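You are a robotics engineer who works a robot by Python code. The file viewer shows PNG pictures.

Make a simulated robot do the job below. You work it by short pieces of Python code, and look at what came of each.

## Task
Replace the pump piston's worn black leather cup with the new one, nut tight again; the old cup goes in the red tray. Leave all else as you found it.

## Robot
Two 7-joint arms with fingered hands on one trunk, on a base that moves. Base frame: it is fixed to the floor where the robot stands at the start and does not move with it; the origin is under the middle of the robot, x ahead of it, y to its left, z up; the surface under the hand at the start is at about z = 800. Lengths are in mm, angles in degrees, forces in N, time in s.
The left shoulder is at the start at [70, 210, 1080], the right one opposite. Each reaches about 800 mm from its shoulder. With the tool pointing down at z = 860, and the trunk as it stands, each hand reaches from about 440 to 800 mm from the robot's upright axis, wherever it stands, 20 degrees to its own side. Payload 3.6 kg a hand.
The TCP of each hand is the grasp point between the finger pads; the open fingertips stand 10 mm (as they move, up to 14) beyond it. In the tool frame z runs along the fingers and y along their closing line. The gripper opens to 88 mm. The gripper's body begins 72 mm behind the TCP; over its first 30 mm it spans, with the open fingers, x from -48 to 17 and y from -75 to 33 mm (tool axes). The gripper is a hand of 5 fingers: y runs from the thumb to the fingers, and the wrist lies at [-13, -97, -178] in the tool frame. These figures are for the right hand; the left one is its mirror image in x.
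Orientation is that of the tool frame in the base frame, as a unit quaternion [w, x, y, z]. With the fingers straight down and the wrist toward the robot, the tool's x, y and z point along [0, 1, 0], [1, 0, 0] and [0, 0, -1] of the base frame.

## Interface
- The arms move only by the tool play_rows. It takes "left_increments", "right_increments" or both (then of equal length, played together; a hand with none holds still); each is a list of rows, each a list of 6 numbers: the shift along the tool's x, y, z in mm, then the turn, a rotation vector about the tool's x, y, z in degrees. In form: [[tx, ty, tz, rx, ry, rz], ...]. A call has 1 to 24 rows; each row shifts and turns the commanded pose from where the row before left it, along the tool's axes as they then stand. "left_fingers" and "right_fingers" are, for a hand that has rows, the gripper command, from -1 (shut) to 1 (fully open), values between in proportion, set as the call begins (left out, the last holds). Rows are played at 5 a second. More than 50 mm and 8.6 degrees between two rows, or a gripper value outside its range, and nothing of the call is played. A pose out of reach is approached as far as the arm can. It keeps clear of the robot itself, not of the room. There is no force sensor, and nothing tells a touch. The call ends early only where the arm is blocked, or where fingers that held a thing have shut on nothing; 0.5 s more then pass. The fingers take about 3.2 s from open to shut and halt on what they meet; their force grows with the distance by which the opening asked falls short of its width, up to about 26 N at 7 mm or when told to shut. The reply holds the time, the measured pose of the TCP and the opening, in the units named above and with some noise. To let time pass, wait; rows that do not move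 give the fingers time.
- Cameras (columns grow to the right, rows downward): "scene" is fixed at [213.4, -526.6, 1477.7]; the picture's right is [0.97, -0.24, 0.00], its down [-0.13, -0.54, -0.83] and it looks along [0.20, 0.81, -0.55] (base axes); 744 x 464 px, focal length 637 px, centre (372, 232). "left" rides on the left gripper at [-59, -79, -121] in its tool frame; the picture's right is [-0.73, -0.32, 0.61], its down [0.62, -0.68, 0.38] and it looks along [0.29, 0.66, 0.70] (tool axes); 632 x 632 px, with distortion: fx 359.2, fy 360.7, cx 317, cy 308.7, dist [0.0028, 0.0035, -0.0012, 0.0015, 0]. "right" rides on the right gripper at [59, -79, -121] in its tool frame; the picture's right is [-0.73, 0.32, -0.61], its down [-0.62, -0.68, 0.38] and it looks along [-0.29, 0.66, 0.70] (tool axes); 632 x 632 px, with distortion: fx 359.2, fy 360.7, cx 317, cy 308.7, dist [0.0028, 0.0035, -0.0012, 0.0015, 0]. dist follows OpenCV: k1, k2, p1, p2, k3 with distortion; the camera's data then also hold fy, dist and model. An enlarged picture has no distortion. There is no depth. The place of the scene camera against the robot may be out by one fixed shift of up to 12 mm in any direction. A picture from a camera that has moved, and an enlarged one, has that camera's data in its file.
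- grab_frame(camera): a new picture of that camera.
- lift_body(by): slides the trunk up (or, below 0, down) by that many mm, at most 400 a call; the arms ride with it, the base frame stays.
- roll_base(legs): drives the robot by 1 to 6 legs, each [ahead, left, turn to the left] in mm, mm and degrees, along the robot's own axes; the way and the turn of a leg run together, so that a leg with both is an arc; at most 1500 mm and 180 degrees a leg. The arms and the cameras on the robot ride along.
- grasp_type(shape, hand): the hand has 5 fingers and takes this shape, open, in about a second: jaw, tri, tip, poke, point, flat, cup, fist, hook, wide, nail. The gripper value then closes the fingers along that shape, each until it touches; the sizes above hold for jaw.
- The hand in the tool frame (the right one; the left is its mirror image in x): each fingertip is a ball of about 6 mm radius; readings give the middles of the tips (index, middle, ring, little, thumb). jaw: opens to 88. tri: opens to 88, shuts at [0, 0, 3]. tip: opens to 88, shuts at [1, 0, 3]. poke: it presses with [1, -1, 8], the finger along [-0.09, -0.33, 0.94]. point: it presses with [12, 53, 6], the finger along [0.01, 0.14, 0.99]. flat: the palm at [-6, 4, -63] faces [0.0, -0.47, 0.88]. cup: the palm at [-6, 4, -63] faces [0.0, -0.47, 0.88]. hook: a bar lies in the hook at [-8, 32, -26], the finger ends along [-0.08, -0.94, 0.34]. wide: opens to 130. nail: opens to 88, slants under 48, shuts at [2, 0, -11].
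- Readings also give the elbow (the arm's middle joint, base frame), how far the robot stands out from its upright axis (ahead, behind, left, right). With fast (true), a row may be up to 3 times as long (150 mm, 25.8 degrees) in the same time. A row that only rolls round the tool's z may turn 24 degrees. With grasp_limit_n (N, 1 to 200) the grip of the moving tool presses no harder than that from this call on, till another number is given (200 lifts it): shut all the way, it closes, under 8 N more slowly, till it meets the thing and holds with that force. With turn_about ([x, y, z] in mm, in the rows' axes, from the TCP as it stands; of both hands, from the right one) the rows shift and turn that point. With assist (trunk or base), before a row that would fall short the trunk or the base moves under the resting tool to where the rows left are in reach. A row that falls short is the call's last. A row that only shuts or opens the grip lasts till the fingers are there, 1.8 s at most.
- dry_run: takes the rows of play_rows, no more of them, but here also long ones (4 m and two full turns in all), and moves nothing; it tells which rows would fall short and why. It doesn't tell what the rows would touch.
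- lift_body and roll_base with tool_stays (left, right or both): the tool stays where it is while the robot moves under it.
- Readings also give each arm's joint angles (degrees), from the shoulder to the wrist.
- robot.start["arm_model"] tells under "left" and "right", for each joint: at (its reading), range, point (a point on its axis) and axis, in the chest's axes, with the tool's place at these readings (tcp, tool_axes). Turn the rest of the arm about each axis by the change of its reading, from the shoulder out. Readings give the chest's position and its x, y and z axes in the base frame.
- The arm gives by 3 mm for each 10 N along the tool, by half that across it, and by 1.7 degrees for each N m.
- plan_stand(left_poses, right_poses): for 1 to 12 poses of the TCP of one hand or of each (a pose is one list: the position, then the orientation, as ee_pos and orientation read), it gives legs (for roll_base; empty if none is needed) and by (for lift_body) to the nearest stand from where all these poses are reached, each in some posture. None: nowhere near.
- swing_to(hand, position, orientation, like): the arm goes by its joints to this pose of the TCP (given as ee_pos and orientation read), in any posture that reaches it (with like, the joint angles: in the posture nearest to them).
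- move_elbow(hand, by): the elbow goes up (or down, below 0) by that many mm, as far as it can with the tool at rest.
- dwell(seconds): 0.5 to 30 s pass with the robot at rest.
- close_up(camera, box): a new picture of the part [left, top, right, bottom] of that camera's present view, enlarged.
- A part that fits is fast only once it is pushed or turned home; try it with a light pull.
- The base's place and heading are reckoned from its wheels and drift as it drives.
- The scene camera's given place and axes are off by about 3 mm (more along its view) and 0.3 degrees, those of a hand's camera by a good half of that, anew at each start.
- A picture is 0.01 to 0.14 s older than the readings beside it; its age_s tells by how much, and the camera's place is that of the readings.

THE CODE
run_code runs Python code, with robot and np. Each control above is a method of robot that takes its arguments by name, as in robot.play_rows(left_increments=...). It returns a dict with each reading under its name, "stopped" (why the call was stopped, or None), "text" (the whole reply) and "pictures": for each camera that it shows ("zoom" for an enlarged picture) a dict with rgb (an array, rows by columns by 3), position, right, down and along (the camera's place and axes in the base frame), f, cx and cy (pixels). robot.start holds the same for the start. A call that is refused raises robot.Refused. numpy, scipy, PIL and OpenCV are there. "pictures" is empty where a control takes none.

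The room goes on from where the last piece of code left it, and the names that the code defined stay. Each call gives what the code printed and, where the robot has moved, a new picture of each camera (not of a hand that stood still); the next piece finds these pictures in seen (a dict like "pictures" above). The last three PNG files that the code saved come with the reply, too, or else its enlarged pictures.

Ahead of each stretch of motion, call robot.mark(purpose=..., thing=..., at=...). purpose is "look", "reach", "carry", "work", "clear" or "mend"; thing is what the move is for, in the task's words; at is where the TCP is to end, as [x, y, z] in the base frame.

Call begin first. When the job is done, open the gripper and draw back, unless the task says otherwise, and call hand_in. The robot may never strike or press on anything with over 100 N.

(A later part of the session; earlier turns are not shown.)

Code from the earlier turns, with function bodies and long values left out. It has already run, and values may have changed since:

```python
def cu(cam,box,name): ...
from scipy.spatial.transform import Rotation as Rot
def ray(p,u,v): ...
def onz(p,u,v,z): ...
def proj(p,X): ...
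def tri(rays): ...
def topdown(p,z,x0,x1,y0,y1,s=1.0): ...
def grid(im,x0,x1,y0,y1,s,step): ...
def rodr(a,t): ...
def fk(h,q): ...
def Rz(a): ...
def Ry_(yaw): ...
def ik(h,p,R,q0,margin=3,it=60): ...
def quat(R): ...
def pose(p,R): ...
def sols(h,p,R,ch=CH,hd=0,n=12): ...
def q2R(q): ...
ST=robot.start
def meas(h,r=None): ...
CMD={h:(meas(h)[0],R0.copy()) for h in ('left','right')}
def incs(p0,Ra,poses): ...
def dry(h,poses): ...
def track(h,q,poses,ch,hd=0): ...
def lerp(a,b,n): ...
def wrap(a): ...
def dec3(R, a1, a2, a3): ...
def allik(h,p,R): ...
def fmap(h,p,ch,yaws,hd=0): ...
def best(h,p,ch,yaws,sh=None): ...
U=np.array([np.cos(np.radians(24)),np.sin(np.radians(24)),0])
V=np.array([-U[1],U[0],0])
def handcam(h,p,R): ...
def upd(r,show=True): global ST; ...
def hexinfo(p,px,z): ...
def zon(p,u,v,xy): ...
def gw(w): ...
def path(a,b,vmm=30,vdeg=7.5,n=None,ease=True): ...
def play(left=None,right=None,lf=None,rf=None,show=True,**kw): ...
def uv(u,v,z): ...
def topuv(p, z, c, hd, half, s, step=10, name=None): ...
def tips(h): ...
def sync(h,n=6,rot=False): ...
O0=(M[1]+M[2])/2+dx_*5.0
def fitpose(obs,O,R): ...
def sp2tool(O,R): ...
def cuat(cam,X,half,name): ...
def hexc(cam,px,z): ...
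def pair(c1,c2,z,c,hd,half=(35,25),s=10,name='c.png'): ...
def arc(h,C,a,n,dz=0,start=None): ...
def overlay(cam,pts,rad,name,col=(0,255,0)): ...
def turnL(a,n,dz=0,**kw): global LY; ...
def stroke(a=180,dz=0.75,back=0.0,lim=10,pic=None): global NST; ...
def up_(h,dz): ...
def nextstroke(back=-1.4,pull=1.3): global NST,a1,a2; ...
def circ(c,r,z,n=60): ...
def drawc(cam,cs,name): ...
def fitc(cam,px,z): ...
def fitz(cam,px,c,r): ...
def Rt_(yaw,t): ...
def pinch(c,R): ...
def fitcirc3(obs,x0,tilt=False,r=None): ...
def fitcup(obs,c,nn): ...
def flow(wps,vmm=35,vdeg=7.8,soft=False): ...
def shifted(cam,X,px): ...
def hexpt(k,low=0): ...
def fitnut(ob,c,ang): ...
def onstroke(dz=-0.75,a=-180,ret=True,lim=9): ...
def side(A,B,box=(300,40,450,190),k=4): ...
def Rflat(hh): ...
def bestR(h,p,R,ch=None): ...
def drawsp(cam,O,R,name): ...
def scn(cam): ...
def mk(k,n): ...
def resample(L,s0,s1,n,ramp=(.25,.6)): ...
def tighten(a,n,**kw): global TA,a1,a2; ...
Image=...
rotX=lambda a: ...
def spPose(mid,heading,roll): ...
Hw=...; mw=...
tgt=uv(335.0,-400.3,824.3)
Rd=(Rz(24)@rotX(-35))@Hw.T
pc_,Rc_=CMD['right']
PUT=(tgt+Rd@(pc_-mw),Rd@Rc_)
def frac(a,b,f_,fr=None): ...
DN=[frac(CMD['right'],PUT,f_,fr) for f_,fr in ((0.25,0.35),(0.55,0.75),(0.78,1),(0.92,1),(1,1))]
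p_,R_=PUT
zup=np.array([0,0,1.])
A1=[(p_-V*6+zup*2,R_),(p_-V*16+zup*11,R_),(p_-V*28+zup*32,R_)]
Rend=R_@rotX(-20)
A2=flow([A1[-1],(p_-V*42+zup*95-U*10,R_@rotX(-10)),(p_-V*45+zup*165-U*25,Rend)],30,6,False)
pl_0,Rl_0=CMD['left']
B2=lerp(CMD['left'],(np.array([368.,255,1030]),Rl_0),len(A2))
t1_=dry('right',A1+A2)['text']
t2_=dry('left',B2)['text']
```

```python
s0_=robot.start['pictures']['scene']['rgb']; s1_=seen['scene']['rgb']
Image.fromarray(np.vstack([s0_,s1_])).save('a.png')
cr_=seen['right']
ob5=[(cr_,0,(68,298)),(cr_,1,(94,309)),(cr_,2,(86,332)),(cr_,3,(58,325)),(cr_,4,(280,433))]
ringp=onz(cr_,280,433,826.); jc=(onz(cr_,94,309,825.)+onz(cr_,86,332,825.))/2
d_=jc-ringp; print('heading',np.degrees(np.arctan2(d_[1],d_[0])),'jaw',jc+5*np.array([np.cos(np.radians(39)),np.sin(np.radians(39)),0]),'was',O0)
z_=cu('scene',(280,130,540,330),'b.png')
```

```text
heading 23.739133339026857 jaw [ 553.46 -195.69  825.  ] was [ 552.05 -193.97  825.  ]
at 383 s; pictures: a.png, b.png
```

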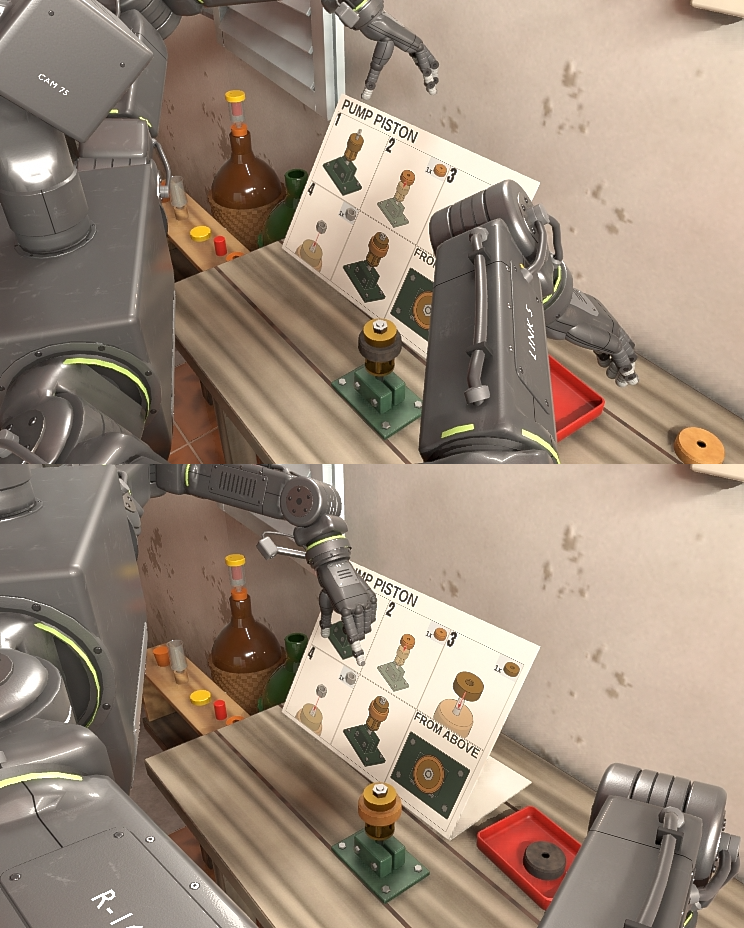

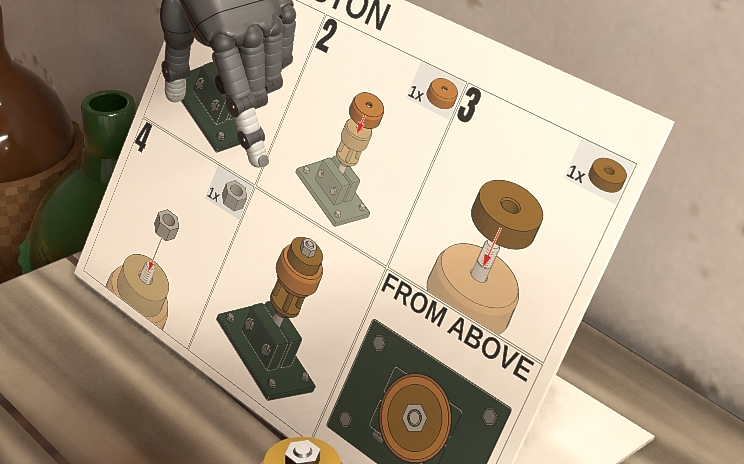

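Request:
hand_in()

```text
Handed in.
```

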